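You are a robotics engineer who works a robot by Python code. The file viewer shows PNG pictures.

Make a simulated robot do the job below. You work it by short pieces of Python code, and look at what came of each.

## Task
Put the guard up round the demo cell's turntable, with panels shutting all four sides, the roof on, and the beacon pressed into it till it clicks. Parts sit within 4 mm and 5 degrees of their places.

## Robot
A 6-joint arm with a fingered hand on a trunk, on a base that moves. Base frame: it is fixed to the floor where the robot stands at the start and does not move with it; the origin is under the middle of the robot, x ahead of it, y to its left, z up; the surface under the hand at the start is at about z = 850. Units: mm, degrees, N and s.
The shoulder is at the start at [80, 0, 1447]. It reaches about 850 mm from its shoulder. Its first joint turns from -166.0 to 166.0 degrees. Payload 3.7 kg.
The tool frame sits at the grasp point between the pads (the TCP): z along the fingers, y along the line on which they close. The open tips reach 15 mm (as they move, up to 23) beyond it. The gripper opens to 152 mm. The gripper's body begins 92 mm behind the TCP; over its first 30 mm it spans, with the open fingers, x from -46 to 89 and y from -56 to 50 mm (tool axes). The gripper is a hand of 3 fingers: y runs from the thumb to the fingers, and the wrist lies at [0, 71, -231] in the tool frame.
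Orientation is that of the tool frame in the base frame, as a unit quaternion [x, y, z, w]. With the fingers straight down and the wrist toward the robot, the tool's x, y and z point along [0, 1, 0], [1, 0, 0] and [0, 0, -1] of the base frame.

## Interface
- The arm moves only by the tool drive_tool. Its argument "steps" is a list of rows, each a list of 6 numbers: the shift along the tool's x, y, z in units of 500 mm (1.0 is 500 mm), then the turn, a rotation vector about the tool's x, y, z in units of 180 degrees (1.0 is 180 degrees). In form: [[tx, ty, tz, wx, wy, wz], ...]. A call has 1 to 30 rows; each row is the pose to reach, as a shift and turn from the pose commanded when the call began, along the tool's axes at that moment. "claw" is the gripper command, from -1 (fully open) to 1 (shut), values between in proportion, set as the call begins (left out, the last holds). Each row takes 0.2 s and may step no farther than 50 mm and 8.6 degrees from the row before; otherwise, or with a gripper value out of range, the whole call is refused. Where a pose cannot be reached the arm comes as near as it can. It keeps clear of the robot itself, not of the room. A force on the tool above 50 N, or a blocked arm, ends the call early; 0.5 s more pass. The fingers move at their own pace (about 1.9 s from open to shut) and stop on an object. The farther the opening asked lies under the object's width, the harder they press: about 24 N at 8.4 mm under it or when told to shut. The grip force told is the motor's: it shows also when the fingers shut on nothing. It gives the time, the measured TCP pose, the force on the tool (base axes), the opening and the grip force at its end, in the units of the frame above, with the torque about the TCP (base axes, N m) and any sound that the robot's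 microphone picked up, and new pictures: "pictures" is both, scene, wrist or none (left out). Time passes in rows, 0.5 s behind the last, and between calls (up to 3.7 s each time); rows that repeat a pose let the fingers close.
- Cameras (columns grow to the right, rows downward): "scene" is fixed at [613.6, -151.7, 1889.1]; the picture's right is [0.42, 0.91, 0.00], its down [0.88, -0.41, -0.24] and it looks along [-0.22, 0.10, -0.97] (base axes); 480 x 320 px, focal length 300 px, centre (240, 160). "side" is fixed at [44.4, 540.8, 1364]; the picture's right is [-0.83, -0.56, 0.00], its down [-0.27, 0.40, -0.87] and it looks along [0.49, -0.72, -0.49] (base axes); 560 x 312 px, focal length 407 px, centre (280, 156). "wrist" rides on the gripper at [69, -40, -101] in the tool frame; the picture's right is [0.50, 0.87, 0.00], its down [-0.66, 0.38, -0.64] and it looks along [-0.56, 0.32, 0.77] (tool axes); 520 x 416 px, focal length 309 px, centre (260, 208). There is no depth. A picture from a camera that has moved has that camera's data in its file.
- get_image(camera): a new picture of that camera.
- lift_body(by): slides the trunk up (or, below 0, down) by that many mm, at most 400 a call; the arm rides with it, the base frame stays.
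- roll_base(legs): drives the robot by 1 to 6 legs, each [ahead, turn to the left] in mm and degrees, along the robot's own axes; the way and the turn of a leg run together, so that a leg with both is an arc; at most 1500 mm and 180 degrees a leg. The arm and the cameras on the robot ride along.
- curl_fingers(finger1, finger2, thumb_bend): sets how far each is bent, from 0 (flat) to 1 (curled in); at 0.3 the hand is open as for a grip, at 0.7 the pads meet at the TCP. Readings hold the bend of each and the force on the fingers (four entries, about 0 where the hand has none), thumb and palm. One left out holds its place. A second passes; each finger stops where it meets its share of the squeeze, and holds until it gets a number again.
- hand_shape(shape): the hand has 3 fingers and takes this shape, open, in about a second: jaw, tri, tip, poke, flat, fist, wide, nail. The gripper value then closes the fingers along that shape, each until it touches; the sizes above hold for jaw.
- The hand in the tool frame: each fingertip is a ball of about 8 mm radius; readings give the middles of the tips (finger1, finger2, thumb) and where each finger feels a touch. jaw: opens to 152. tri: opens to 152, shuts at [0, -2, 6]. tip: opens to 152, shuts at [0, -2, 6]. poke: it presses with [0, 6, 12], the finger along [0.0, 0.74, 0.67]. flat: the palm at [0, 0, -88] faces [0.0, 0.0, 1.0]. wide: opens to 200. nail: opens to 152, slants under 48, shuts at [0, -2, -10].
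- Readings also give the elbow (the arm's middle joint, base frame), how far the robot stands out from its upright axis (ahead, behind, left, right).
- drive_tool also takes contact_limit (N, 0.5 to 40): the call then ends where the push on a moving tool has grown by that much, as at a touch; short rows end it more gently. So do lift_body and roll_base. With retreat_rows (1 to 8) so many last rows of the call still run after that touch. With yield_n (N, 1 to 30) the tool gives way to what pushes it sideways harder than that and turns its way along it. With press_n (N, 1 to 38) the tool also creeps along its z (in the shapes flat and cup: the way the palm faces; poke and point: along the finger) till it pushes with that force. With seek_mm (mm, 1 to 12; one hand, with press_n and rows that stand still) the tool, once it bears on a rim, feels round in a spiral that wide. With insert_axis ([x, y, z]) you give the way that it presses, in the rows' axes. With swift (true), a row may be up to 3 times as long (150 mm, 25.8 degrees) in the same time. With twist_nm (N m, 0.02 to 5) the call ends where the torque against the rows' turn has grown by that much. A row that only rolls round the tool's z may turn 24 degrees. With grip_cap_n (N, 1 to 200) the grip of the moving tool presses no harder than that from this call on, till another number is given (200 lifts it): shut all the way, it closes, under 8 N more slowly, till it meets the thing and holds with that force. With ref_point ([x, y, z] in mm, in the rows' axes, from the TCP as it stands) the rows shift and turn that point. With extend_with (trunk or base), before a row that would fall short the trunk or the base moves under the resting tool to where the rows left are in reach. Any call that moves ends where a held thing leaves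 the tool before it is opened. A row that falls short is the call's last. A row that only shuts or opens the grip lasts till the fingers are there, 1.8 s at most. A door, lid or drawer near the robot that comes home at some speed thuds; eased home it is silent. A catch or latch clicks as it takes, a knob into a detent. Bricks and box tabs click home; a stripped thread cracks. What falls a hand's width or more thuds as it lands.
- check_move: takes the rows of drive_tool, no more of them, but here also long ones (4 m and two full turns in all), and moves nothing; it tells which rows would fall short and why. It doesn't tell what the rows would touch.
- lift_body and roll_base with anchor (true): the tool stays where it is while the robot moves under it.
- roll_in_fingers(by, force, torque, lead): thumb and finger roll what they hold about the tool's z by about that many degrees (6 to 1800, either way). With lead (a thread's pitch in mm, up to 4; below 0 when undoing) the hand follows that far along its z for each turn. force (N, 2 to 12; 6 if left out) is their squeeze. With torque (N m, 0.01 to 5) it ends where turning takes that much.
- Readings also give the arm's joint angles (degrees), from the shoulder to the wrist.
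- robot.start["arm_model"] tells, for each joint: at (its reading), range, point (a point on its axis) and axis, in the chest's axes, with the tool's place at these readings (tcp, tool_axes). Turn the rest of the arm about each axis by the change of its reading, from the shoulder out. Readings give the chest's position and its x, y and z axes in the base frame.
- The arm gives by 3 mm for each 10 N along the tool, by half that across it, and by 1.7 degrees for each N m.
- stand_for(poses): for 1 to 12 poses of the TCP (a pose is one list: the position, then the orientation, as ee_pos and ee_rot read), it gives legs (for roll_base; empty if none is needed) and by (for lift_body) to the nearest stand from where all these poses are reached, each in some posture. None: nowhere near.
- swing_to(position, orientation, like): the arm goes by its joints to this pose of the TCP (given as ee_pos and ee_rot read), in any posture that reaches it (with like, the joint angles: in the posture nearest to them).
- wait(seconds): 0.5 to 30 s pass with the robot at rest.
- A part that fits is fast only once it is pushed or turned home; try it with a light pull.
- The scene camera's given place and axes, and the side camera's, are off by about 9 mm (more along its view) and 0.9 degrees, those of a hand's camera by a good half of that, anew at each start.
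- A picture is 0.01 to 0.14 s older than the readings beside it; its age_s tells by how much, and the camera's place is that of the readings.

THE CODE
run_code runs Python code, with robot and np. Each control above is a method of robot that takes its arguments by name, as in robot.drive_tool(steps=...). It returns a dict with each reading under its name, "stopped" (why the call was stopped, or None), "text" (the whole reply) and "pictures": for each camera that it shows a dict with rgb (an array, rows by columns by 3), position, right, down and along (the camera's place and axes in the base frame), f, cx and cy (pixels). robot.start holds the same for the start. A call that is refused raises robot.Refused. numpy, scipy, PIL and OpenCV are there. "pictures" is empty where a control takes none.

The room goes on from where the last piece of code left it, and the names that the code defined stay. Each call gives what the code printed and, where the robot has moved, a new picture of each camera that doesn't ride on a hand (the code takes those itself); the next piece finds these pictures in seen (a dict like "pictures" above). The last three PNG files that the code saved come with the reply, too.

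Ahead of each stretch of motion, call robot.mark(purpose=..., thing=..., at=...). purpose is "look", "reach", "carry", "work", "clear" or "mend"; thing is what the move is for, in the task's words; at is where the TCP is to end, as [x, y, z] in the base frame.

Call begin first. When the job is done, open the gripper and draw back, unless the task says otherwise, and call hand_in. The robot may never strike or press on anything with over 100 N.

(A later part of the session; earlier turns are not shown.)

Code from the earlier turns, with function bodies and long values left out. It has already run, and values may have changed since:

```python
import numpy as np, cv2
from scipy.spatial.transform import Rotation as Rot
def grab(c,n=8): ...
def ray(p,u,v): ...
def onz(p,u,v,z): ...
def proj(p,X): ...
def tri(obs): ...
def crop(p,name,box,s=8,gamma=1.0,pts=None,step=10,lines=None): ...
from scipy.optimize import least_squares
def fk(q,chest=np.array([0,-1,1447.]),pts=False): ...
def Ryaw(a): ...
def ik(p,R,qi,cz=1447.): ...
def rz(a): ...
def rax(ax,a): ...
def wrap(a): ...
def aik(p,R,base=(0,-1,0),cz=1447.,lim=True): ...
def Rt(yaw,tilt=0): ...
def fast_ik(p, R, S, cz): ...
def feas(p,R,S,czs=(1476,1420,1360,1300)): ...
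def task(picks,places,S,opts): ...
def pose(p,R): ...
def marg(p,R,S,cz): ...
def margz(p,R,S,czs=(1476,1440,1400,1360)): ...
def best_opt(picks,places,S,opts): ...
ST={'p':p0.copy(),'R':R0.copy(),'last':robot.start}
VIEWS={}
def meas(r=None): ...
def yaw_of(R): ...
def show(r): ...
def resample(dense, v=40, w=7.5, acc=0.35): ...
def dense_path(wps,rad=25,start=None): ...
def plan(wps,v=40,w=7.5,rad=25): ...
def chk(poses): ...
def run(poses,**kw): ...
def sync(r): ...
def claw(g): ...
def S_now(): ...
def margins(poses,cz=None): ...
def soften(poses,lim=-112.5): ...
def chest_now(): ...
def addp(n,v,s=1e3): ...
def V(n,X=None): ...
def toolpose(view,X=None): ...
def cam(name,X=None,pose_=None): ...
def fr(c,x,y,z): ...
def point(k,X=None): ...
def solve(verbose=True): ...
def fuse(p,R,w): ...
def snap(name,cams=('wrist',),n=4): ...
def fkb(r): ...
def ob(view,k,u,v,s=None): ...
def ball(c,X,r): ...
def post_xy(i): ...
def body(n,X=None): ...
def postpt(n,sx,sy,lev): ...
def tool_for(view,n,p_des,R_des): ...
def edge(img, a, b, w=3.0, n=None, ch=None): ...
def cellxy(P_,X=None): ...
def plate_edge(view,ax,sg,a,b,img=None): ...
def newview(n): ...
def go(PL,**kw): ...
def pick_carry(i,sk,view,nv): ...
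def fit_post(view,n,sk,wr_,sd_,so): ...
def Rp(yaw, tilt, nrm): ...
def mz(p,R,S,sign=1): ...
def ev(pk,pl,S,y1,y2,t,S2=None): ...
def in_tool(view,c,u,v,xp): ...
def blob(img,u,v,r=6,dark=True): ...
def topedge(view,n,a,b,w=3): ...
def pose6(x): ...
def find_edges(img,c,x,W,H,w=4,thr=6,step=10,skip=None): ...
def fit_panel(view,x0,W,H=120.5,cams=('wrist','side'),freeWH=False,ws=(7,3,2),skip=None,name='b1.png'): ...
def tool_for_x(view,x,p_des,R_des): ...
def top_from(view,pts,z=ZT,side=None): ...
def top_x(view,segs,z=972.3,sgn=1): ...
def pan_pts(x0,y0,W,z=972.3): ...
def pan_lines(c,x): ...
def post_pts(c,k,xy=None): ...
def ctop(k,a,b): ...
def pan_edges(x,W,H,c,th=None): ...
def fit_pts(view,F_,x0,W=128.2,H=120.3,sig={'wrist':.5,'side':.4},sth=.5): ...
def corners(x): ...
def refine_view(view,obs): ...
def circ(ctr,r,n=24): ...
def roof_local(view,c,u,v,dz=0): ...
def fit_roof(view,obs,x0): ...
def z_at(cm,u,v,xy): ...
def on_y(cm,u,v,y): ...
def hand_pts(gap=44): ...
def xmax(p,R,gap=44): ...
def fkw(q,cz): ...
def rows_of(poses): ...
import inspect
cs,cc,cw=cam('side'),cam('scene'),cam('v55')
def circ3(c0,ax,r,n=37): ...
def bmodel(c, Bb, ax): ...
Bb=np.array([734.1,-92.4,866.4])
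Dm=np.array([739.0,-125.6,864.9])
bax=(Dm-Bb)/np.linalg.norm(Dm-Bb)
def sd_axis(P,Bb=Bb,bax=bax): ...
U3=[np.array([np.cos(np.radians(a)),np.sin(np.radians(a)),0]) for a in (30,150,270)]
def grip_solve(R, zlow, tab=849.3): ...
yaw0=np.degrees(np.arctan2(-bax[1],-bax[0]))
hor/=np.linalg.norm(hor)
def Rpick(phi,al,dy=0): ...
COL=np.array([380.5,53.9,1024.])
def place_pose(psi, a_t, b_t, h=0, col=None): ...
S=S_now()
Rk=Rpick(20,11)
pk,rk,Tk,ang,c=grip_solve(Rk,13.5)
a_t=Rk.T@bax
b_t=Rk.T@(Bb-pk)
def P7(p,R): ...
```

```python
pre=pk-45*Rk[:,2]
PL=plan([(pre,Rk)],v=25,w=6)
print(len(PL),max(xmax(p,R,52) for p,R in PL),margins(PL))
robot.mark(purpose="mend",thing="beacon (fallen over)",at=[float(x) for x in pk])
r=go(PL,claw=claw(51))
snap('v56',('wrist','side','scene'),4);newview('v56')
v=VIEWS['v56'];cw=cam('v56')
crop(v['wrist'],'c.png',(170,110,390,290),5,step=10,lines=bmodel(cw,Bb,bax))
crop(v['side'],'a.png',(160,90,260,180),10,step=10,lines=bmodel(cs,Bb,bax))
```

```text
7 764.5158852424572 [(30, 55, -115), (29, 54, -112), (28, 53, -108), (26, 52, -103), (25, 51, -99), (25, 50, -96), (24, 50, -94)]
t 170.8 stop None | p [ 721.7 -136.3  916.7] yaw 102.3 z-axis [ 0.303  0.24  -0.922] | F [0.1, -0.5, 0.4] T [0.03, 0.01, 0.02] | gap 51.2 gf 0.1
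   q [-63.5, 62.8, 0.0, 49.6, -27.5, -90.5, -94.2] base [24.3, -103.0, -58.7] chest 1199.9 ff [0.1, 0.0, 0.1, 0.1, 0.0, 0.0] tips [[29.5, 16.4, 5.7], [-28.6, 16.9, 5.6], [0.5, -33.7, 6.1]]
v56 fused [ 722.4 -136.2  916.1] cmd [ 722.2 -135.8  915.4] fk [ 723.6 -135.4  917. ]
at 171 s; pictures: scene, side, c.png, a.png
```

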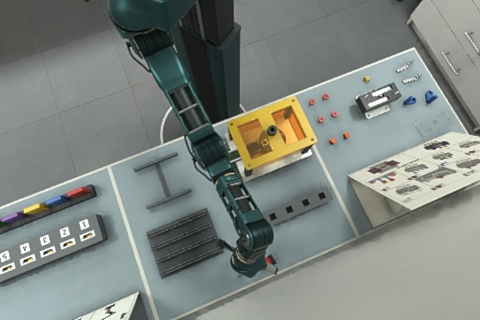

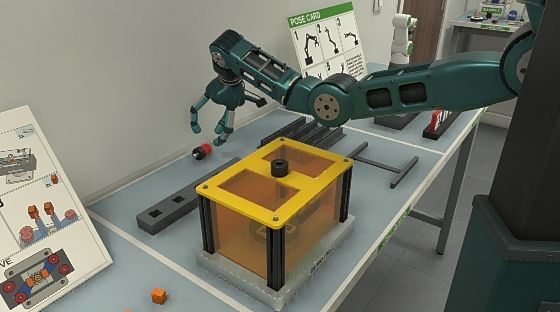

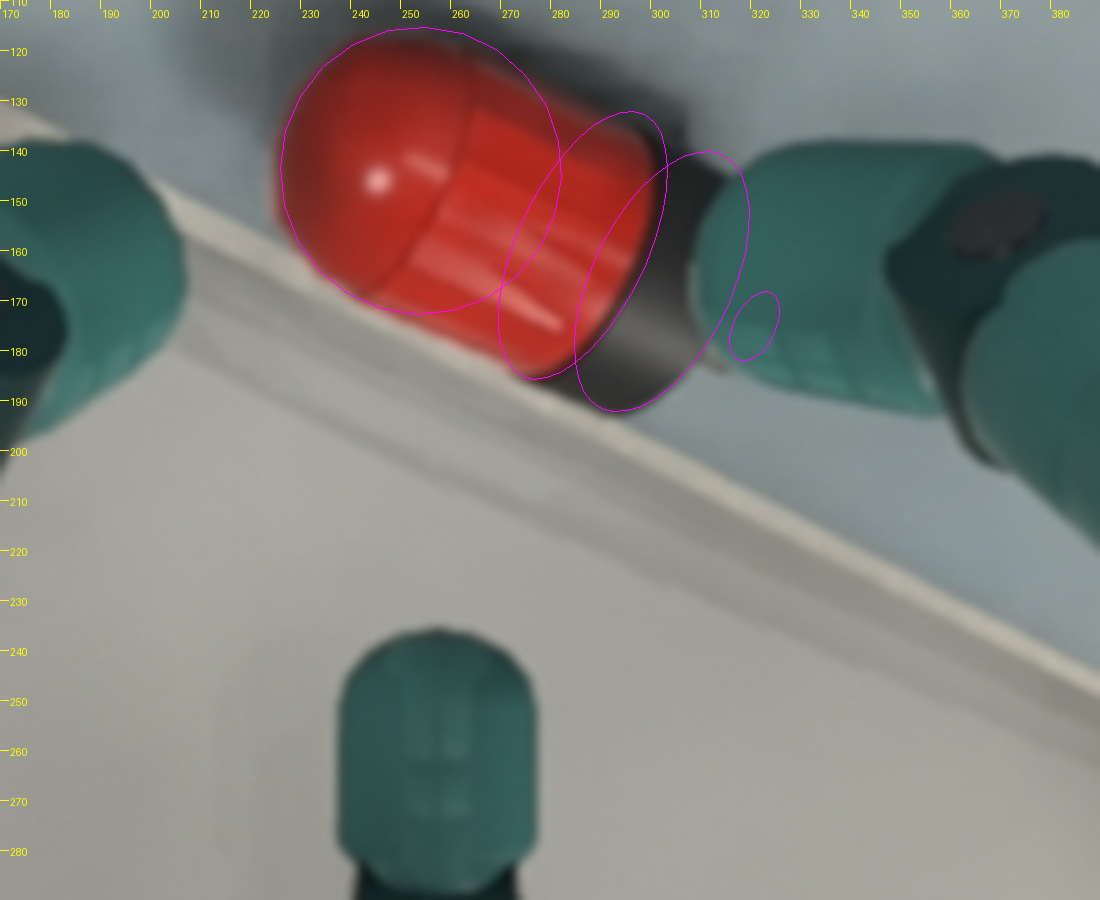

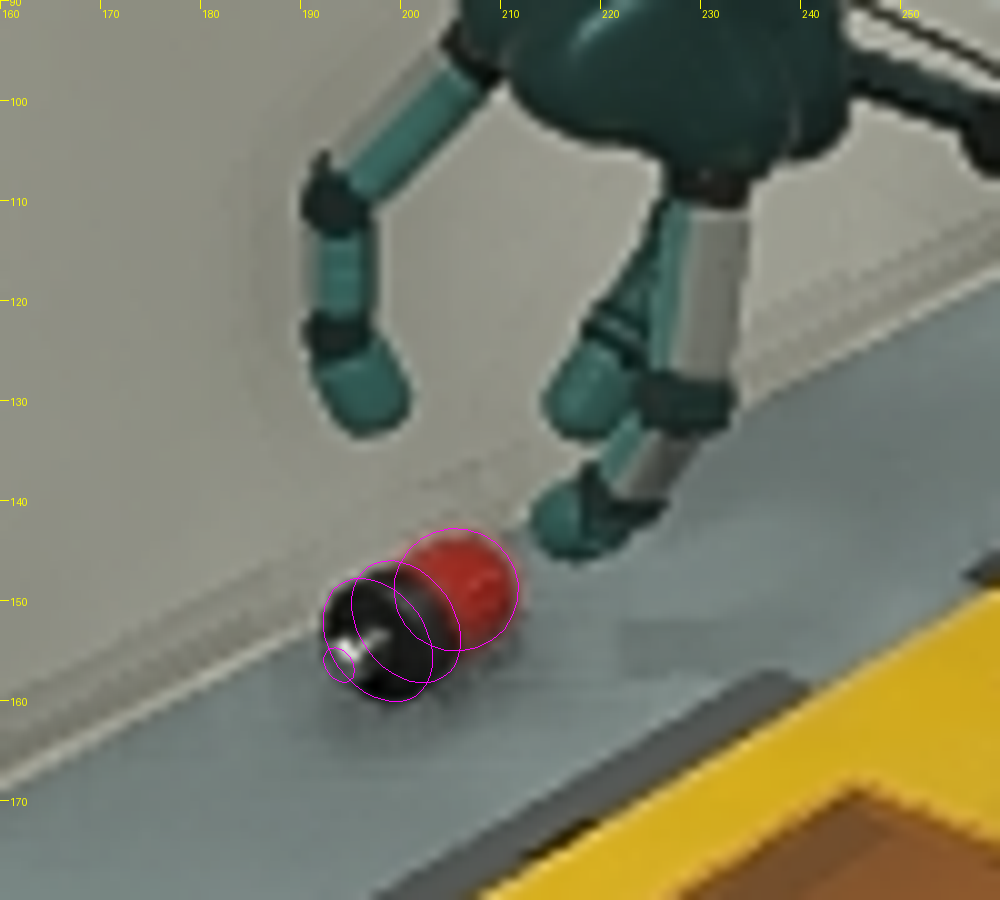

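```python
pk2=pk+np.array([0.3,0,-0.5])
PL=plan([(pk2,Rk)],v=6,w=6)
r=go(PL,contact_limit=3)
snap('v57',('wrist','side'),4);newview('v57')
v=VIEWS['v57'];cw=cam('v57')
crop(v['wrist'],'c.png',(150,90,400,310),4,step=10,lines=bmodel(cw,Bb,bax))
crop(v['side'],'a.png',(160,100,240,175),12,step=10,lines=bmodel(cs,Bb,bax))
```

```text
t 173.4 stop None | p [ 734.7 -126.6  873.7] yaw 102.4 z-axis [ 0.301  0.242 -0.922] | F [0.0, 0.4, -0.1] T [0.0, -0.01, 0.0] | gap 51.2 gf 0.0
   q [-64.4, 65.4, 0.0, 34.2, -28.3, -79.6, -87.6] base [24.3, -103.0, -58.7] chest 1199.9 ff [0.0, 0.0, 0.0, 0.0, 0.0, 0.0] tips [[29.5, 16.4, 5.7], [-28.6, 16.9, 5.6], [0.5, -33.7, 6.1]]
v57 fused [ 735.2 -126.4  873.4] cmd [ 736.2 -125.1  873.4] fk [ 736.2 -124.9  873.3]
at 173 s; pictures: scene, side, c.png, a.png
```

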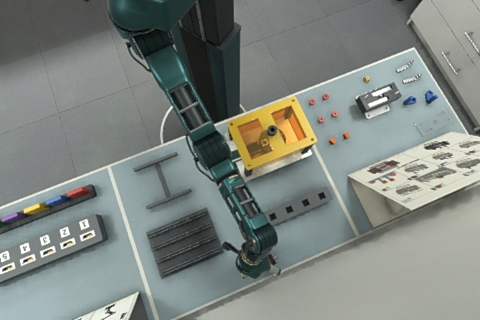

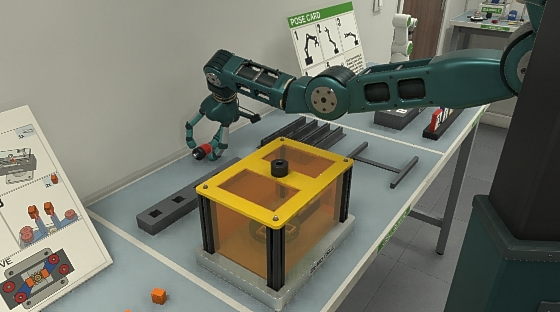

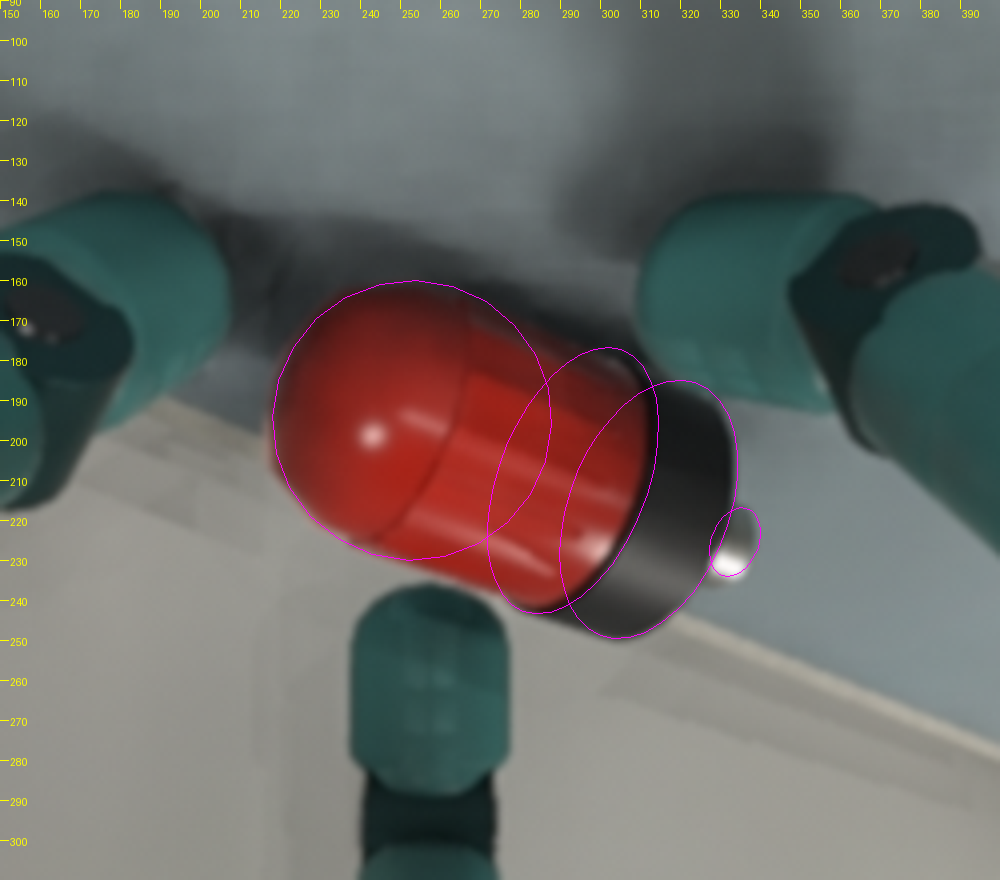

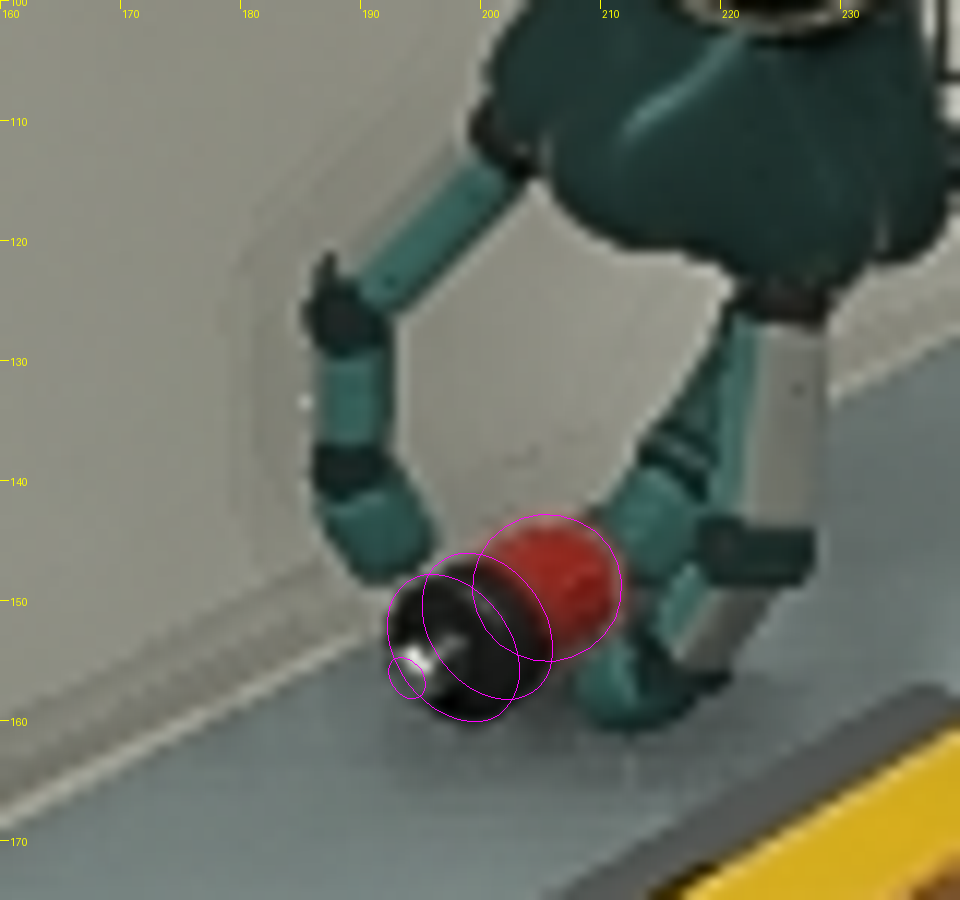

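```python
p0,R0=ST['p'].copy(),ST['R'].copy()
r=run([(p0+R0[:,2]*0.8,R0)]*4,claw=claw(30),grip_cap_n=12)
snap('v58',('wrist','side'),4);newview('v58')
v=VIEWS['v58'];cw=cam('v58')
crop(v['wrist'],'c.png',(150,90,400,310),4,step=10,lines=bmodel(cw,Bb,bax))
crop(v['side'],'a.png',(160,100,240,175),12,step=10,lines=bmodel(cs,Bb,bax))
```

```text
t 175.0 stop None | p [ 736.1 -125.7  873.5] yaw 102.4 z-axis [ 0.303  0.241 -0.922] | F [-0.8, 0.2, -0.2] T [0.0, -0.02, 0.02] | gap 37.6 gf 11.8
   q [-64.4, 65.7, 0.0, 33.6, -28.3, -79.3, -87.4] base [24.3, -103.0, -58.7] chest 1199.9 ff [7.7, 7.9, 0.0, 0.1, 7.3, 0.0] tips [[19.8, 11.6, 4.4], [-21.4, 12.3, 3.8], [0.5, -23.1, 4.3]]
   > mean force: [-0.18, 0.21, 0.15]
   > touch: [[13.9, 12.3, 6.1], [-14.5, 11.3, 4.6], [-0.4, -17.8, 4.6]]
v58 fused [ 736.2 -125.8  873.3] cmd [ 736.4 -124.9  872.7] fk [ 737.  -124.7  873.7]
at 175 s; pictures: scene, side, c.png, a.png
```

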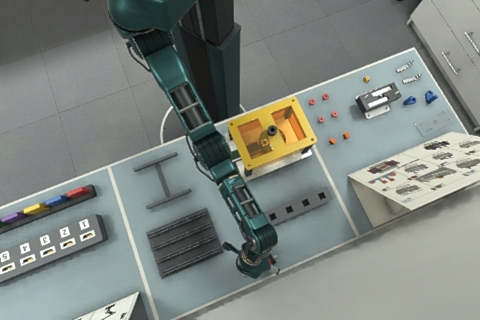

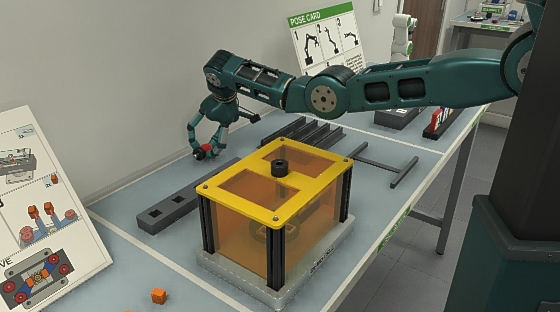

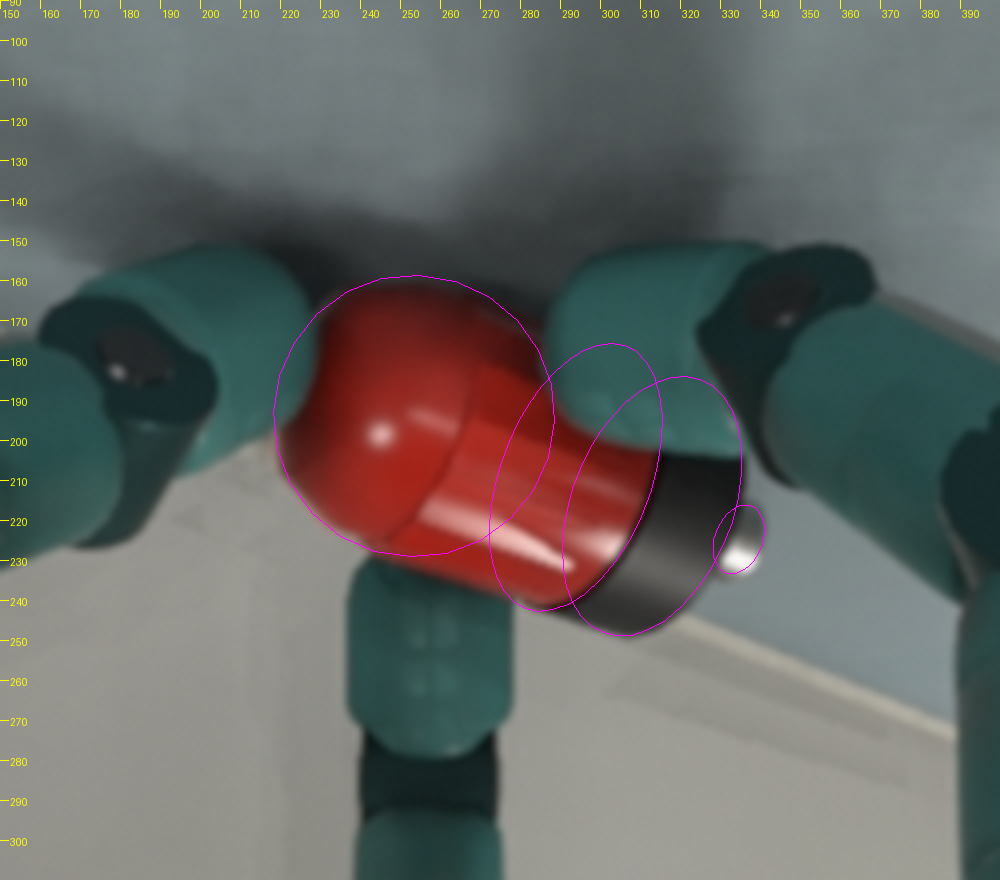

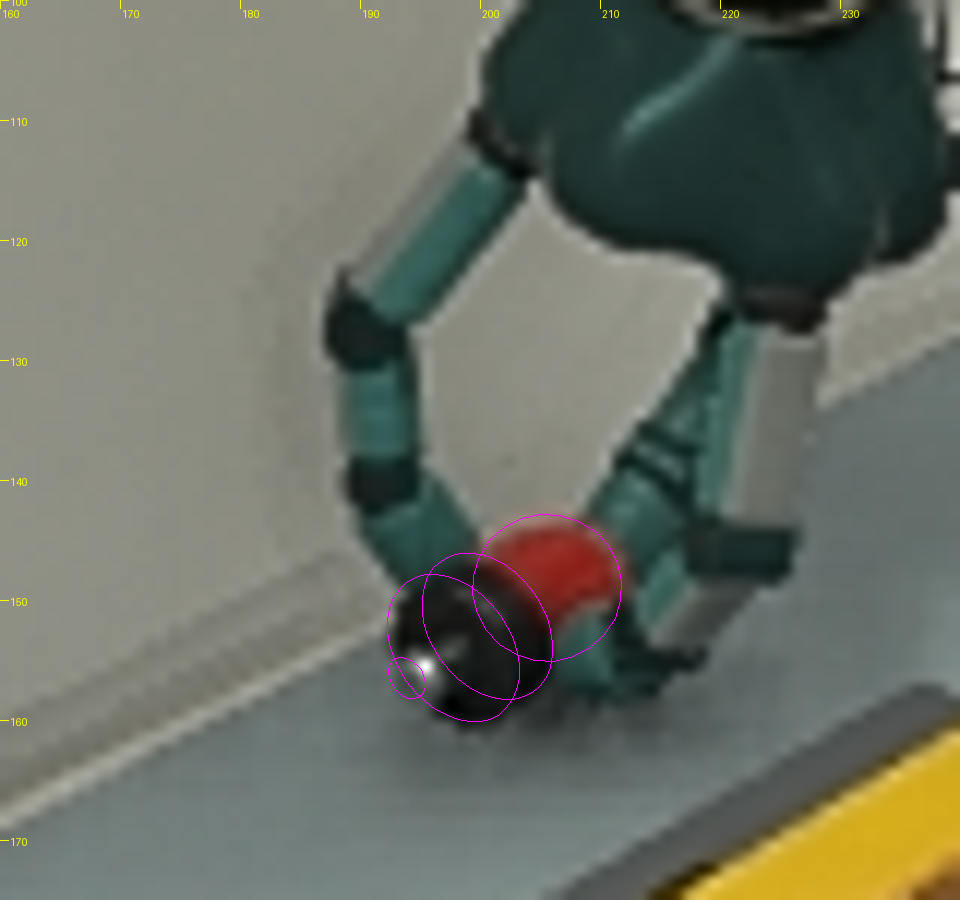

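```python
CZ=1325.
def qsol(p,R,cz=CZ):
    o=[x for x in aik(p,R,base=(S[0]-80,S[1],0),cz=cz,lim=False)[:2] if x[0][5]<0];return o[0][0]
pA=ST['p']+[0,0,CZ-1199.9];RA=ST['R']
pB,RB=place_pose(95,a_t,b_t,h=45)
qA,qB=qsol(pA,RA),qsol(pB,RB);print(qA.round(0),qB.round(0),pB.round(0))
for t in np.linspace(0,1,11):
    q=qA+(qB-qA)*t;p,R,pts=fk(q,np.array([S[0]-80,S[1],CZ]),True)
    print('%.1f'%t,p.round(0),'z',R[:,2].round(2),'xmax %.0f'%xmax(p,R,38),'zmin %.0f'%min((R@a+p)[2]-r_ for a,r_ in hand_pts(38)),'elb',pts[3].round(0),'wr',pts[5].round(0))
```

```text
[ -6.  65.   0.  34. -29. -80. -87.] [  4.   8.   0. 105. 122. -85. 114.] [ 381.   44. 1101.]
0.0 [ 736. -125.  998.] z [ 0.3   0.24 -0.92] xmax 774 zmin 976 elb [ 389. -138. 1215.] wr [ 652. -112. 1223.]
0.1 [752. -78. 989.] z [ 0.49  0.45 -0.74] xmax 784 zmin 960 elb [ 377. -145. 1183.] wr [ 640. -123. 1198.]
0.2 [760. -49. 993.] z [ 0.65  0.53 -0.54] xmax 791 zmin 957 elb [ 362. -151. 1153.] wr [ 624. -133. 1174.]
0.3 [758. -36. 999.] z [ 0.77  0.51 -0.38] xmax 787 zmin 950 elb [ 344. -157. 1124.] wr [ 606. -144. 1152.]
0.4 [ 744.  -30. 1001.] z [ 0.84  0.44 -0.32] xmax 769 zmin 954 elb [ 322. -162. 1097.] wr [ 584. -153. 1132.]
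0.5 [717. -23. 997.] z [ 0.85  0.41 -0.34] xmax 736 zmin 968 elb [ 299. -167. 1073.] wr [ 559. -162. 1114.]
0.6 [677.  -9. 993.] z [ 0.79  0.45 -0.42] xmax 701 zmin 958 elb [ 272. -171. 1051.] wr [ 532. -171. 1099.]
0.7 [622.  12. 998.] z [ 0.67  0.57 -0.47] xmax 651 zmin 956 elb [ 244. -174. 1032.] wr [ 503. -178. 1086.]
0.8 [ 553.   35. 1017.] z [ 0.47  0.75 -0.46] xmax 591 zmin 975 elb [ 214. -176. 1016.] wr [ 471. -184. 1076.]
0.9 [ 472.   49. 1053.] z [ 0.22  0.91 -0.35] xmax 527 zmin 1014 elb [ 183. -177. 1002.] wr [ 438. -189. 1069.]
1.0 [ 381.   44. 1101.] z [-0.09  0.99 -0.15] xmax 480 zmin 1010 elb [ 150. -177.  992.] wr [ 403. -193. 1066.]
at 175 s; pictures: none, as the robot has not moved
```

```python
def jpath(qA,qB,cz,n=81,lead=0.6,up=14):
    out=[]
    for t in np.linspace(0,1,n):
        q=qA+(qB-qA)*t
        t2=t+lead*t*(1-t)
        q[1]=qA[1]+(qB[1]-qA[1])*t2+up*0.3*4*t*(1-t);q[3]=qA[3]+(qB[3]-qA[3])*t2+up*0.7*4*t*(1-t)
        out.append((q,)+fk(q,np.array([S[0]-80,S[1],cz]),True))
    return out
JP=jpath(qA,qB,CZ,lead=0.9,up=16)
for q,p,R,pts in JP[::8]:
    print(q.round(0),p.round(0),'z',R[:,2].round(2),'xmax %.0f'%xmax(p,R,38),'zmin %.0f'%min((R@a+p)[2]-r_ for a,r_ in hand_pts(38)),'elb',pts[3].round(0),'wr',pts[5].round(0))
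D_=[(p,R) for q,p,R,_ in JP];print(len(resample(D_,40,8)))
```

```text
[ -6.  65.   0.  34. -29. -80. -87.] [ 736. -125.  998.] z [ 0.3   0.24 -0.92] xmax 774 zmin 976 elb [ 389. -138. 1215.] wr [ 652. -112. 1223.]
[ -5.  57.   0.  51. -14. -80. -67.] [ 765.  -77. 1021.] z [ 0.58  0.46 -0.67] xmax 794 zmin 991 elb [ 370. -146. 1167.] wr [ 628. -124. 1214.]
[ -4.  49.   0.  66.   2. -81. -47.] [ 768.  -49. 1057.] z [ 0.75  0.54 -0.38] xmax 796 zmin 1011 elb [ 345. -152. 1127.] wr [ 597. -135. 1204.]
[ -3.  42.   0.  78.  17. -81. -27.] [ 751.  -36. 1090.] z [ 0.85  0.51 -0.14] xmax 776 zmin 1027 elb [ 318. -158. 1093.] wr [ 562. -146. 1193.]
[ -2.  35.   0.  89.  32. -82.  -7.] [ 720.  -30. 1108.] z [ 0.89  0.45 -0.03] xmax 744 zmin 1043 elb [ 290. -163. 1065.] wr [ 527. -155. 1181.]
[ -1.  29.   0.  97.  47. -82.  13.] [ 681.  -23. 1110.] z [ 0.91  0.41 -0.04] xmax 704 zmin 1059 elb [ 261. -168. 1043.] wr [ 494. -163. 1168.]
[ -0.  23.   0. 103.  62. -83.  34.] [ 635.   -9. 1099.] z [ 0.88  0.45 -0.14] xmax 654 zmin 1054 elb [ 234. -171. 1026.] wr [ 465. -171. 1153.]
[  1.  19.   0. 107.  77. -84.  54.] [ 581.   13. 1085.] z [ 0.77  0.57 -0.27] xmax 605 zmin 1032 elb [ 209. -173. 1013.] wr [ 442. -177. 1137.]
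[  2.  15.   0. 109.  92. -84.  74.] [ 517.   36. 1076.] z [ 0.56  0.75 -0.35] xmax 547 zmin 1025 elb [ 186. -175. 1004.] wr [ 424. -183. 1117.]
[  3.  11.   0. 108. 107. -85.  94.] [ 447.   50. 1080.] z [ 0.26  0.91 -0.32] xmax 498 zmin 1037 elb [ 166. -176.  997.] wr [ 411. -188. 1094.]
[  4.   8.   0. 105. 122. -85. 114.] [ 381.   44. 1101.] z [-0.09  0.99 -0.15] xmax 480 zmin 1010 elb [ 150. -177.  992.] wr [ 403. -193. 1066.]
37
at 175 s; pictures: none, as the robot has not moved
```

```python
def arc(pA,RA,pB,RB,c1,c2,n=61,sign=1,lag=0.0):
    rv=Rot.from_matrix(RA.T@RB).as_rotvec();nn=np.linalg.norm(rv)
    if sign<0: rv=rv*(1-2*np.pi/nn)
    out=[]
    for t in np.linspace(0,1,n):
        p=(1-t)**3*pA+3*(1-t)**2*t*np.array(c1)+3*(1-t)*t*t*np.array(c2)+t**3*pB
        out.append((p,RA@Rot.from_rotvec(rv*(t-lag*t*(1-t))).as_matrix()))
    return out,np.degrees(np.linalg.norm(rv))
def report(D_,cz,step=6):
    for p,R in D_[::step]:
        o=[x for x in aik(p,R,base=(S[0]-80,S[1],0),cz=cz,lim=False)[:2] if x[0][5]<0]
        if not o: print(p.round(0),'unreach');continue
        q=o[0][0];pts=fk(q,np.array([S[0]-80,S[1],cz]),True)[2]
        print(q.round(0),'m %.0f'%o[0][1],p.round(0),'z',R[:,2].round(2),'xmax %.0f'%xmax(p,R,38),'zmin %.0f'%min((R@a+p)[2]-r_ for a,r_ in hand_pts(38)),'elb',pts[3].round(0),'wr',pts[5].round(0))
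for sg in (1,-1):
    D_,an=arc(pA,RA,pB,RB,(680,-90,1040),(520,30,1130),sign=sg);print(sg,an);report(D_,CZ)
```

```text
1 163.9923508703471
[ -6.  65.   0.  34. -29. -80. -87.] m 32 [ 736. -125.  998.] z [ 0.3   0.24 -0.92] xmax 774 zmin 976 elb [ 389. -138. 1215.] wr [ 652. -112. 1223.]
[  -6.   48.    0.   71.  -25.  -81. -100.] m 34 [ 717. -112. 1012.] z [ 0.44  0.3  -0.85] xmax 740 zmin 985 elb [ 340. -143. 1121.] wr [ 586. -118. 1214.]
[  -5.   36.    0.   90.  -18.  -74. -109.] m 41 [ 691.  -95. 1028.] z [ 0.54  0.39 -0.75] xmax 719 zmin 996 elb [ 295. -150. 1071.] wr [ 525. -128. 1199.]
[  -4.   27.    0.  103.   -8.  -63. -119.] m 44 [ 661.  -76. 1044.] z [ 0.6   0.49 -0.64] xmax 692 zmin 1010 elb [ 251. -158. 1036.] wr [ 472. -141. 1179.]
[  -2.   19.    0.  112.    7.  -51. -131.] m 35 [ 627.  -54. 1061.] z [ 0.61  0.6  -0.52] xmax 659 zmin 1021 elb [ 209. -166. 1013.] wr [ 431. -157. 1156.]
[   0.   12.    0.  116.   29.  -41. -152.] m 20 [ 590.  -33. 1076.] z [ 0.58  0.71 -0.4 ] xmax 621 zmin 1028 elb [ 173. -171.  999.] wr [ 401. -172. 1133.]
[  2.   8.   0. 116.  60. -38. 178.] m -6 [ 550.  -11. 1089.] z [ 0.5   0.82 -0.3 ] xmax 585 zmin 1036 elb [ 148. -175.  992.] wr [ 384. -185. 1111.]
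[  4.   6.   0. 115.  89. -44. 150.] m 22 [ 508.    8. 1100.] z [ 0.38  0.9  -0.21] xmax 566 zmin 1037 elb [ 136. -177.  989.] wr [ 378. -195. 1092.]
[  5.   6.   0. 112. 106. -57. 132.] m 35 [ 466.   25. 1106.] z [ 0.24  0.96 -0.16] xmax 543 zmin 1023 elb [ 134. -177.  989.] wr [ 381. -200. 1078.]
[  5.   7.   0. 108. 116. -71. 121.] m 39 [ 423.   37. 1106.] z [ 0.08  0.99 -0.14] xmax 514 zmin 1014 elb [ 140. -178.  990.] wr [ 391. -199. 1069.]
[  4.   8.   0. 105. 122. -85. 114.] m 30 [ 381.   44. 1101.] z [-0.09  0.99 -0.15] xmax 480 zmin 1011 elb [ 150. -177.  992.] wr [ 403. -193. 1066.]
-1 196.00764912965286
[ -6.  65.   0.  34. -29. -80. -87.] m 32 [ 736. -125.  998.] z [ 0.3   0.24 -0.92] xmax 774 zmin 976 elb [ 389. -138. 1215.] wr [ 652. -112. 1223.]
[ 717. -112. 1012.] unreach
[ 691.  -95. 1028.] unreach
[ 661.  -76. 1044.] unreach
[ 627.  -54. 1061.] unreach
[ 590.  -33. 1076.] unreach
[ 550.  -11. 1089.] unreach
[ 508.    8. 1100.] unreach
[   0.   46.    0.   52.  121. -129.   88.] m -14 [ 466.   25. 1106.] z [-0.42  0.86 -0.31] xmax 655 zmin 1060 elb [ 337. -173. 1114.] wr [ 601. -175. 1117.]
[   2.   26.    0.   83.  126. -105.  105.] m 10 [ 423.   37. 1106.] z [-0.27  0.94 -0.21] xmax 562 zmin 1032 elb [ 248. -178. 1035.] wr [ 507. -188. 1087.]
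[  4.   8.   0. 105. 122. -85. 114.] m 30 [ 381.   44. 1101.] z [-0.09  0.99 -0.15] xmax 480 zmin 1011 elb [ 150. -177.  992.] wr [ 403. -193. 1066.]
at 175 s; pictures: none, as the robot has not moved
```

```python
def jarc(qA,qB,pA,pB,c1,c2,cz,n=61,b6=22,lag=0.0):
    out=[];x=qA[[0,1,3]].copy();ch=np.array([S[0]-80,S[1],cz])
    for t in np.linspace(0,1,n):
        p=(1-t)**3*pA+3*(1-t)**2*t*np.array(c1)+3*(1-t)*t*t*np.array(c2)+t**3*pB
        q=qA+(qB-qA)*(t-lag*t*(1-t));q[5]-=b6*np.sin(np.pi*t)**0.7 if 0<t<1 else 0
        def f(x):
            q[[0,1,3]]=x;return fk(q,ch)[0]-p
        x=least_squares(f,x).x;q[[0,1,3]]=x
        out.append((p,fk(q,ch)[1]))
    out[-1]=(pB,out[-1][1]);return out
D_=jarc(qA,qB,pA,pB,(690,-80,1050),(540,60,1130),CZ,b6=20)
report(D_,CZ);print(len(resample(D_,40,8.2)))
```

```text
[ -6.  65.   0.  34. -29. -80. -87.] m 32 [ 736. -125.  998.] z [ 0.3   0.24 -0.92] xmax 774 zmin 976 elb [ 389. -138. 1215.] wr [ 652. -112. 1223.]
[ -3.  74.   0.  19. -14. -89. -67.] m 17 [ 719. -109. 1014.] z [ 0.3   0.41 -0.86] xmax 770 zmin 985 elb [ 404. -156. 1267.] wr [ 667. -144. 1247.]
[  -1.   74.    0.   23.    2. -105.  -47.] m 10 [ 697.  -89. 1031.] z [ 0.32  0.5  -0.81] xmax 748 zmin 1000 elb [ 403. -167. 1263.] wr [ 667. -164. 1259.]
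[   0.   69.    0.   36.   20. -122.  -19.] m -7 [ 669.  -66. 1049.] z [ 0.31  0.52 -0.8 ] xmax 713 zmin 1020 elb [ 397. -172. 1234.] wr [ 659. -173. 1264.]
[   0.   64.    0.   46.   43. -131.   18.] m -16 [ 637.  -41. 1065.] z [ 0.26  0.52 -0.81] xmax 700 zmin 1039 elb [ 388. -173. 1208.] wr [ 646. -175. 1266.]
[   0.   59.    0.   55.   68. -130.   58.] m -15 [ 601.  -18. 1080.] z [ 0.14  0.54 -0.83] xmax 685 zmin 1049 elb [ 378. -174. 1182.] wr [ 630. -176. 1260.]
[   1.   54.    0.   64.   85. -120.   92.] m -5 [ 561.    4. 1092.] z [-0.03  0.59 -0.8 ] xmax 665 zmin 1062 elb [ 362. -175. 1152.] wr [ 611. -178. 1242.]
[   1.   46.    0.   72.   95. -106.  123.] m 9 [ 519.   23. 1101.] z [-0.24  0.69 -0.68] xmax 637 zmin 1075 elb [ 336. -178. 1113.] wr [ 582. -184. 1207.]
[  3.  34.   0.  84.  98. -89. 155.] m 17 [ 475.   37. 1107.] z [-0.39  0.82 -0.41] xmax 611 zmin 1062 elb [ 285. -181. 1061.] wr [ 532. -193. 1152.]
[   4.   16.    0.  101.   90.  -72. -165.] m 7 [ 428.   45. 1107.] z [-0.34  0.94 -0.01] xmax 536 zmin 1024 elb [ 193. -180. 1006.] wr [ 441. -196. 1094.]
[   4.   -4.    0.  127.   63.  -72. -105.] m 20 [ 381.   44. 1101.] z [0.03 0.98 0.21] xmax 434 zmin 975 elb [  76. -172.  982.] wr [ 315. -187. 1093.]
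43
at 175 s; pictures: none, as the robot has not moved
```

```python
def jarc(qA,qB,pA,pB,c1,c2,cz,n=61,b6=22,lag=0.0):
    out=[];x=qA[[0,1,3]].copy();ch=np.array([S[0]-80,S[1],cz])
    for t in np.linspace(0,1,n):
        p=(1-t)**3*pA+3*(1-t)**2*t*np.array(c1)+3*(1-t)*t*t*np.array(c2)+t**3*pB
        q=qA+(qB-qA)*(t-lag*t*(1-t));q[5]-=b6*np.sin(np.pi*t)
        def f(x):
            q[[0,1,3]]=x;return fk(q,ch)[0]-p
        x=least_squares(f,x).x;q[[0,1,3]]=x
        out.append((p,fk(q,ch)[1]))
    return out
for b6 in (8,16):
    D_=jarc(qA,qB,pA,pB,(680,-70,1050),(520,50,1130),CZ,b6=b6)
    report(D_,CZ);print(len(resample(D_,40,8.2)))
```

```text
[ -6.  65.   0.  34. -29. -80. -87.] m 32 [ 736. -125.  998.] z [ 0.3   0.24 -0.92] xmax 774 zmin 976 elb [ 389. -138. 1215.] wr [ 652. -112. 1223.]
[ -3.  74.   0.  20. -13. -89. -69.] m 18 [ 717. -107. 1014.] z [ 0.28  0.42 -0.86] xmax 767 zmin 985 elb [ 403. -155. 1265.] wr [ 666. -143. 1247.]
[  -1.   68.    0.   37.    2. -112.  -46.] m 3 [ 691.  -86. 1031.] z [ 0.33  0.5  -0.8 ] xmax 741 zmin 1000 elb [ 395. -166. 1227.] wr [ 657. -161. 1258.]
[  -0.   62.    0.   50.   21. -127.  -13.] m -12 [ 661.  -63. 1049.] z [ 0.36  0.49 -0.79] xmax 699 zmin 1020 elb [ 384. -169. 1197.] wr [ 639. -167. 1265.]
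[  -1.   58.    0.   61.   46. -133.   29.] m -18 [ 627.  -40. 1065.] z [ 0.32  0.47 -0.82] xmax 674 zmin 1040 elb [ 374. -168. 1174.] wr [ 619. -166. 1271.]
[  -1.   54.    0.   70.   68. -128.   71.] m -13 [ 590.  -18. 1080.] z [ 0.21  0.46 -0.86] xmax 653 zmin 1051 elb [ 363. -168. 1153.] wr [ 599. -165. 1270.]
[  -0.   49.    0.   77.   82. -117.  105.] m -2 [ 550.    3. 1092.] z [ 0.02  0.51 -0.86] xmax 633 zmin 1064 elb [ 348. -170. 1130.] wr [ 579. -169. 1259.]
[   1.   43.    0.   85.   88. -103.  135.] m 12 [ 508.   21. 1101.] z [-0.19  0.63 -0.75] xmax 618 zmin 1074 elb [ 323. -176. 1098.] wr [ 552. -180. 1229.]
[  3.  32.   0.  94.  89. -88. 167.] m 5 [ 466.   34. 1107.] z [-0.35  0.8  -0.48] xmax 599 zmin 1065 elb [ 275. -181. 1053.] wr [ 508. -193. 1177.]
[   4.   15.    0.  107.   81.  -75. -155.] m 17 [ 423.   43. 1107.] z [-0.31  0.95 -0.08] xmax 523 zmin 1025 elb [ 189. -181. 1005.] wr [ 428. -198. 1116.]
[   4.   -4.    0.  127.   63.  -72. -105.] m 20 [ 381.   44. 1101.] z [0.03 0.98 0.21] xmax 434 zmin 975 elb [  76. -172.  982.] wr [ 315. -187. 1093.]
43
[ -6.  65.   0.  34. -29. -80. -87.] m 32 [ 736. -125.  998.] z [ 0.3   0.24 -0.92] xmax 774 zmin 976 elb [ 389. -138. 1215.] wr [ 652. -112. 1223.]
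[ -3.  76.   0.  16. -13. -88. -68.] m 14 [ 717. -107. 1014.] z [ 0.28  0.42 -0.87] xmax 768 zmin 985 elb [ 405. -155. 1275.] wr [ 667. -142. 1248.]
[  -1.   70.    0.   31.    2. -110.  -46.] m 5 [ 691.  -86. 1031.] z [ 0.31  0.5  -0.81] xmax 742 zmin 1000 elb [ 399. -166. 1242.] wr [ 662. -161. 1259.]
[  -0.   65.    0.   43.   21. -126.  -15.] m -11 [ 661.  -63. 1049.] z [ 0.32  0.51 -0.8 ] xmax 704 zmin 1021 elb [ 391. -170. 1215.] wr [ 650. -169. 1265.]
[   0.   61.    0.   53.   46. -133.   24.] m -18 [ 627.  -40. 1065.] z [ 0.26  0.5  -0.82] xmax 689 zmin 1039 elb [ 381. -171. 1190.] wr [ 634. -171. 1267.]
[   0.   57.    0.   62.   70. -130.   65.] m -15 [ 590.  -18. 1080.] z [ 0.14  0.52 -0.84] xmax 671 zmin 1050 elb [ 370. -172. 1167.] wr [ 616. -173. 1263.]
[   1.   51.    0.   71.   86. -119.  100.] m -4 [ 550.    3. 1092.] z [-0.03  0.57 -0.82] xmax 649 zmin 1063 elb [ 354. -174. 1139.] wr [ 595. -177. 1246.]
[   2.   43.    0.   79.   93. -104.  130.] m 11 [ 508.   21. 1101.] z [-0.23  0.67 -0.7 ] xmax 620 zmin 1074 elb [ 326. -179. 1102.] wr [ 565. -185. 1214.]
[  3.  32.   0.  90.  94. -88. 162.] m 10 [ 466.   34. 1107.] z [-0.37  0.82 -0.43] xmax 601 zmin 1062 elb [ 275. -182. 1053.] wr [ 515. -195. 1162.]
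[   4.   15.    0.  106.   84.  -74. -158.] m 14 [ 423.   43. 1107.] z [-0.31  0.95 -0.05] xmax 525 zmin 1023 elb [ 187. -180. 1004.] wr [ 430. -199. 1107.]
[   4.   -4.    0.  127.   63.  -72. -105.] m 20 [ 381.   44. 1101.] z [0.03 0.98 0.21] xmax 434 zmin 975 elb [  76. -172.  982.] wr [ 315. -187. 1093.]
43
at 175 s; pictures: none, as the robot has not moved
```

```python
def bez(t,a,b,c,d): return (1-t)**3*np.array(a)+3*(1-t)**2*t*np.array(b)+3*(1-t)*t*t*np.array(c)+t**3*np.array(d)
def mixpath(qA,qB,pA,pB,c1,c2,cz,n=61,b6=0):
    out=[]
    for t in np.linspace(0,1,n):
        q=qA+(qB-qA)*t;q[5]-=b6*np.sin(np.pi*t)
        out.append((bez(t,pA,c1,c2,pB),fk(q,np.array([0,0,cz]))[1]))
    return out
for b6 in (0,12):
    D_=mixpath(qA,qB,pA,pB,(715,-70,1030),(600,50,1110),CZ,b6=b6)
    report(D_,CZ);print(len(resample(D_,40,8.2)))
```

```text
[ -6.  65.   0.  34. -29. -80. -87.] m 32 [ 736. -125.  998.] z [ 0.3   0.24 -0.92] xmax 774 zmin 976 elb [ 389. -138. 1215.] wr [ 652. -112. 1223.]
[ -2.  53.   0.  59. -12. -91. -72.] m 24 [ 727. -107. 1009.] z [ 0.49  0.45 -0.74] xmax 760 zmin 979 elb [ 360. -160. 1149.] wr [ 615. -151. 1217.]
[ -0.  45.   0.  74.   3. -97. -50.] m 18 [ 712.  -86. 1022.] z [ 0.65  0.53 -0.54] xmax 744 zmin 986 elb [ 330. -170. 1107.] wr [ 576. -170. 1203.]
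[  -0.   37.    0.   86.   18. -101.  -24.] m 14 [ 692.  -63. 1036.] z [ 0.77  0.51 -0.38] xmax 721 zmin 987 elb [ 301. -171. 1075.] wr [ 539. -171. 1189.]
[  -1.   32.    0.   95.   32. -101.    4.] m 14 [ 665.  -40. 1051.] z [ 0.84  0.44 -0.32] xmax 690 zmin 1004 elb [ 275. -168. 1053.] wr [ 505. -164. 1182.]
[ -2.  27.   0. 103.  47. -98.  31.] m 17 [ 633.  -18. 1065.] z [ 0.85  0.41 -0.34] xmax 652 zmin 1036 elb [ 254. -165. 1038.] wr [ 475. -157. 1182.]
[ -2.  24.   0. 110.  60. -94.  57.] m 21 [ 595.    3. 1078.] z [ 0.79  0.45 -0.42] xmax 619 zmin 1042 elb [ 237. -166. 1028.] wr [ 450. -159. 1183.]
[ -0.  21.   0. 114.  75. -89.  78.] m 26 [ 550.   21. 1089.] z [ 0.67  0.57 -0.47] xmax 579 zmin 1047 elb [ 220. -171. 1019.] wr [ 431. -170. 1177.]
[  2.  17.   0. 115.  90. -84.  95.] m 31 [ 500.   34. 1097.] z [ 0.47  0.75 -0.46] xmax 538 zmin 1055 elb [ 199. -176. 1009.] wr [ 418. -185. 1156.]
[  4.  13.   0. 112. 107. -82. 106.] m 33 [ 444.   43. 1101.] z [ 0.22  0.91 -0.35] xmax 500 zmin 1063 elb [ 175. -179. 1000.] wr [ 410. -196. 1118.]
[  4.   8.   0. 105. 122. -85. 114.] m 30 [ 381.   44. 1101.] z [-0.09  0.99 -0.15] xmax 480 zmin 1011 elb [ 150. -177.  992.] wr [ 403. -193. 1066.]
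34
[ -6.  65.   0.  34. -29. -80. -87.] m 32 [ 736. -125.  998.] z [ 0.3   0.24 -0.92] xmax 774 zmin 976 elb [ 389. -138. 1215.] wr [ 652. -112. 1223.]
[ -2.  57.   0.  54. -13. -92. -72.] m 23 [ 727. -107. 1009.] z [ 0.45  0.44 -0.77] xmax 764 zmin 979 elb [ 370. -159. 1167.] wr [ 627. -149. 1224.]
[  -0.   50.    0.   66.    3. -102.  -50.] m 13 [ 712.  -86. 1022.] z [ 0.58  0.53 -0.62] xmax 746 zmin 986 elb [ 350. -170. 1133.] wr [ 600. -168. 1219.]
[   0.   44.    0.   77.   18. -109.  -24.] m 6 [ 692.  -63. 1036.] z [ 0.67  0.54 -0.51] xmax 723 zmin 996 elb [ 330. -173. 1106.] wr [ 571. -174. 1213.]
[   0.   40.    0.   86.   35. -112.    3.] m 3 [ 665.  -40. 1051.] z [ 0.72  0.51 -0.46] xmax 692 zmin 1015 elb [ 311. -172. 1085.] wr [ 543. -173. 1210.]
[   0.   35.    0.   95.   51. -111.   31.] m 4 [ 633.  -18. 1065.] z [ 0.72  0.5  -0.48] xmax 653 zmin 1038 elb [ 292. -171. 1067.] wr [ 515. -172. 1209.]
[   0.   31.    0.  101.   66. -106.   56.] m 9 [ 595.    3. 1078.] z [ 0.67  0.54 -0.51] xmax 620 zmin 1046 elb [ 274. -172. 1052.] wr [ 489. -173. 1204.]
[  1.  27.   0. 107.  80. -99.  77.] m 16 [ 550.   21. 1089.] z [ 0.55  0.64 -0.53] xmax 580 zmin 1051 elb [ 252. -175. 1037.] wr [ 465. -180. 1192.]
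[  3.  21.   0. 110.  93. -91.  94.] m 24 [ 500.   34. 1097.] z [ 0.39  0.78 -0.49] xmax 544 zmin 1057 elb [ 223. -179. 1020.] wr [ 443. -190. 1166.]
[  4.  15.   0. 109. 107. -86. 106.] m 29 [ 444.   43. 1101.] z [ 0.17  0.92 -0.36] xmax 503 zmin 1064 elb [ 188. -180. 1005.] wr [ 423. -197. 1123.]
[  4.   8.   0. 105. 122. -85. 114.] m 30 [ 381.   44. 1101.] z [-0.09  0.99 -0.15] xmax 480 zmin 1011 elb [ 150. -177.  992.] wr [ 403. -193. 1066.]
33
at 175 s; pictures: none, as the robot has not moved
```

```python
robot.mark(purpose="carry",thing="beacon",at=[float(x) for x in place_pose(95,a_t,b_t,0)[0]])
pc,Rc=ST['p'].copy(),ST['R'].copy()
r=robot.lift_body(by=125);sync(r)
dz=r['chest position'][2]-1199.9;ST['p'],ST['R']=pc+[0,0,dz],Rc;print(dz)
snap('v59',('wrist',),4);newview('v59')
v=VIEWS['v59'];cw=cam('v59')
pt,Rt_=toolpose('v59')
crop(v['wrist'],'c.png',(150,90,400,310),4,step=10,lines=bmodel(cw,pt+Rt_@b_t,Rt_@a_t))
```

```text
t 177.2 stop None | p [ 735.6 -126.5  998.2] yaw 102.4 z-axis [ 0.301  0.241 -0.923] | F [0.1, -0.2, -0.7] T [-0.08, 0.02, 0.0] | gap 37.6 gf 12.1
   q [-64.4, 65.8, 0.0, 32.9, -28.4, -78.8, -87.1] base [24.3, -103.0, -58.7] chest 1326.8 ff [8.1, 7.9, 0.1, 0.1, 7.3, 0.0] tips [[19.8, 11.6, 4.4], [-21.4, 12.3, 3.8], [0.5, -23.1, 4.3]]
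   > touch: [[13.6, 11.1, 6.3], [-14.6, 12.0, 4.7], [0.6, -18.4, 5.0]]
126.89999999999986
v59 fused [ 736.5 -126.2  997.7] cmd [ 736.4 -124.9  999.6] fk [ 737.2 -124.9  998.4]
at 177 s; pictures: scene, side, c.png
```

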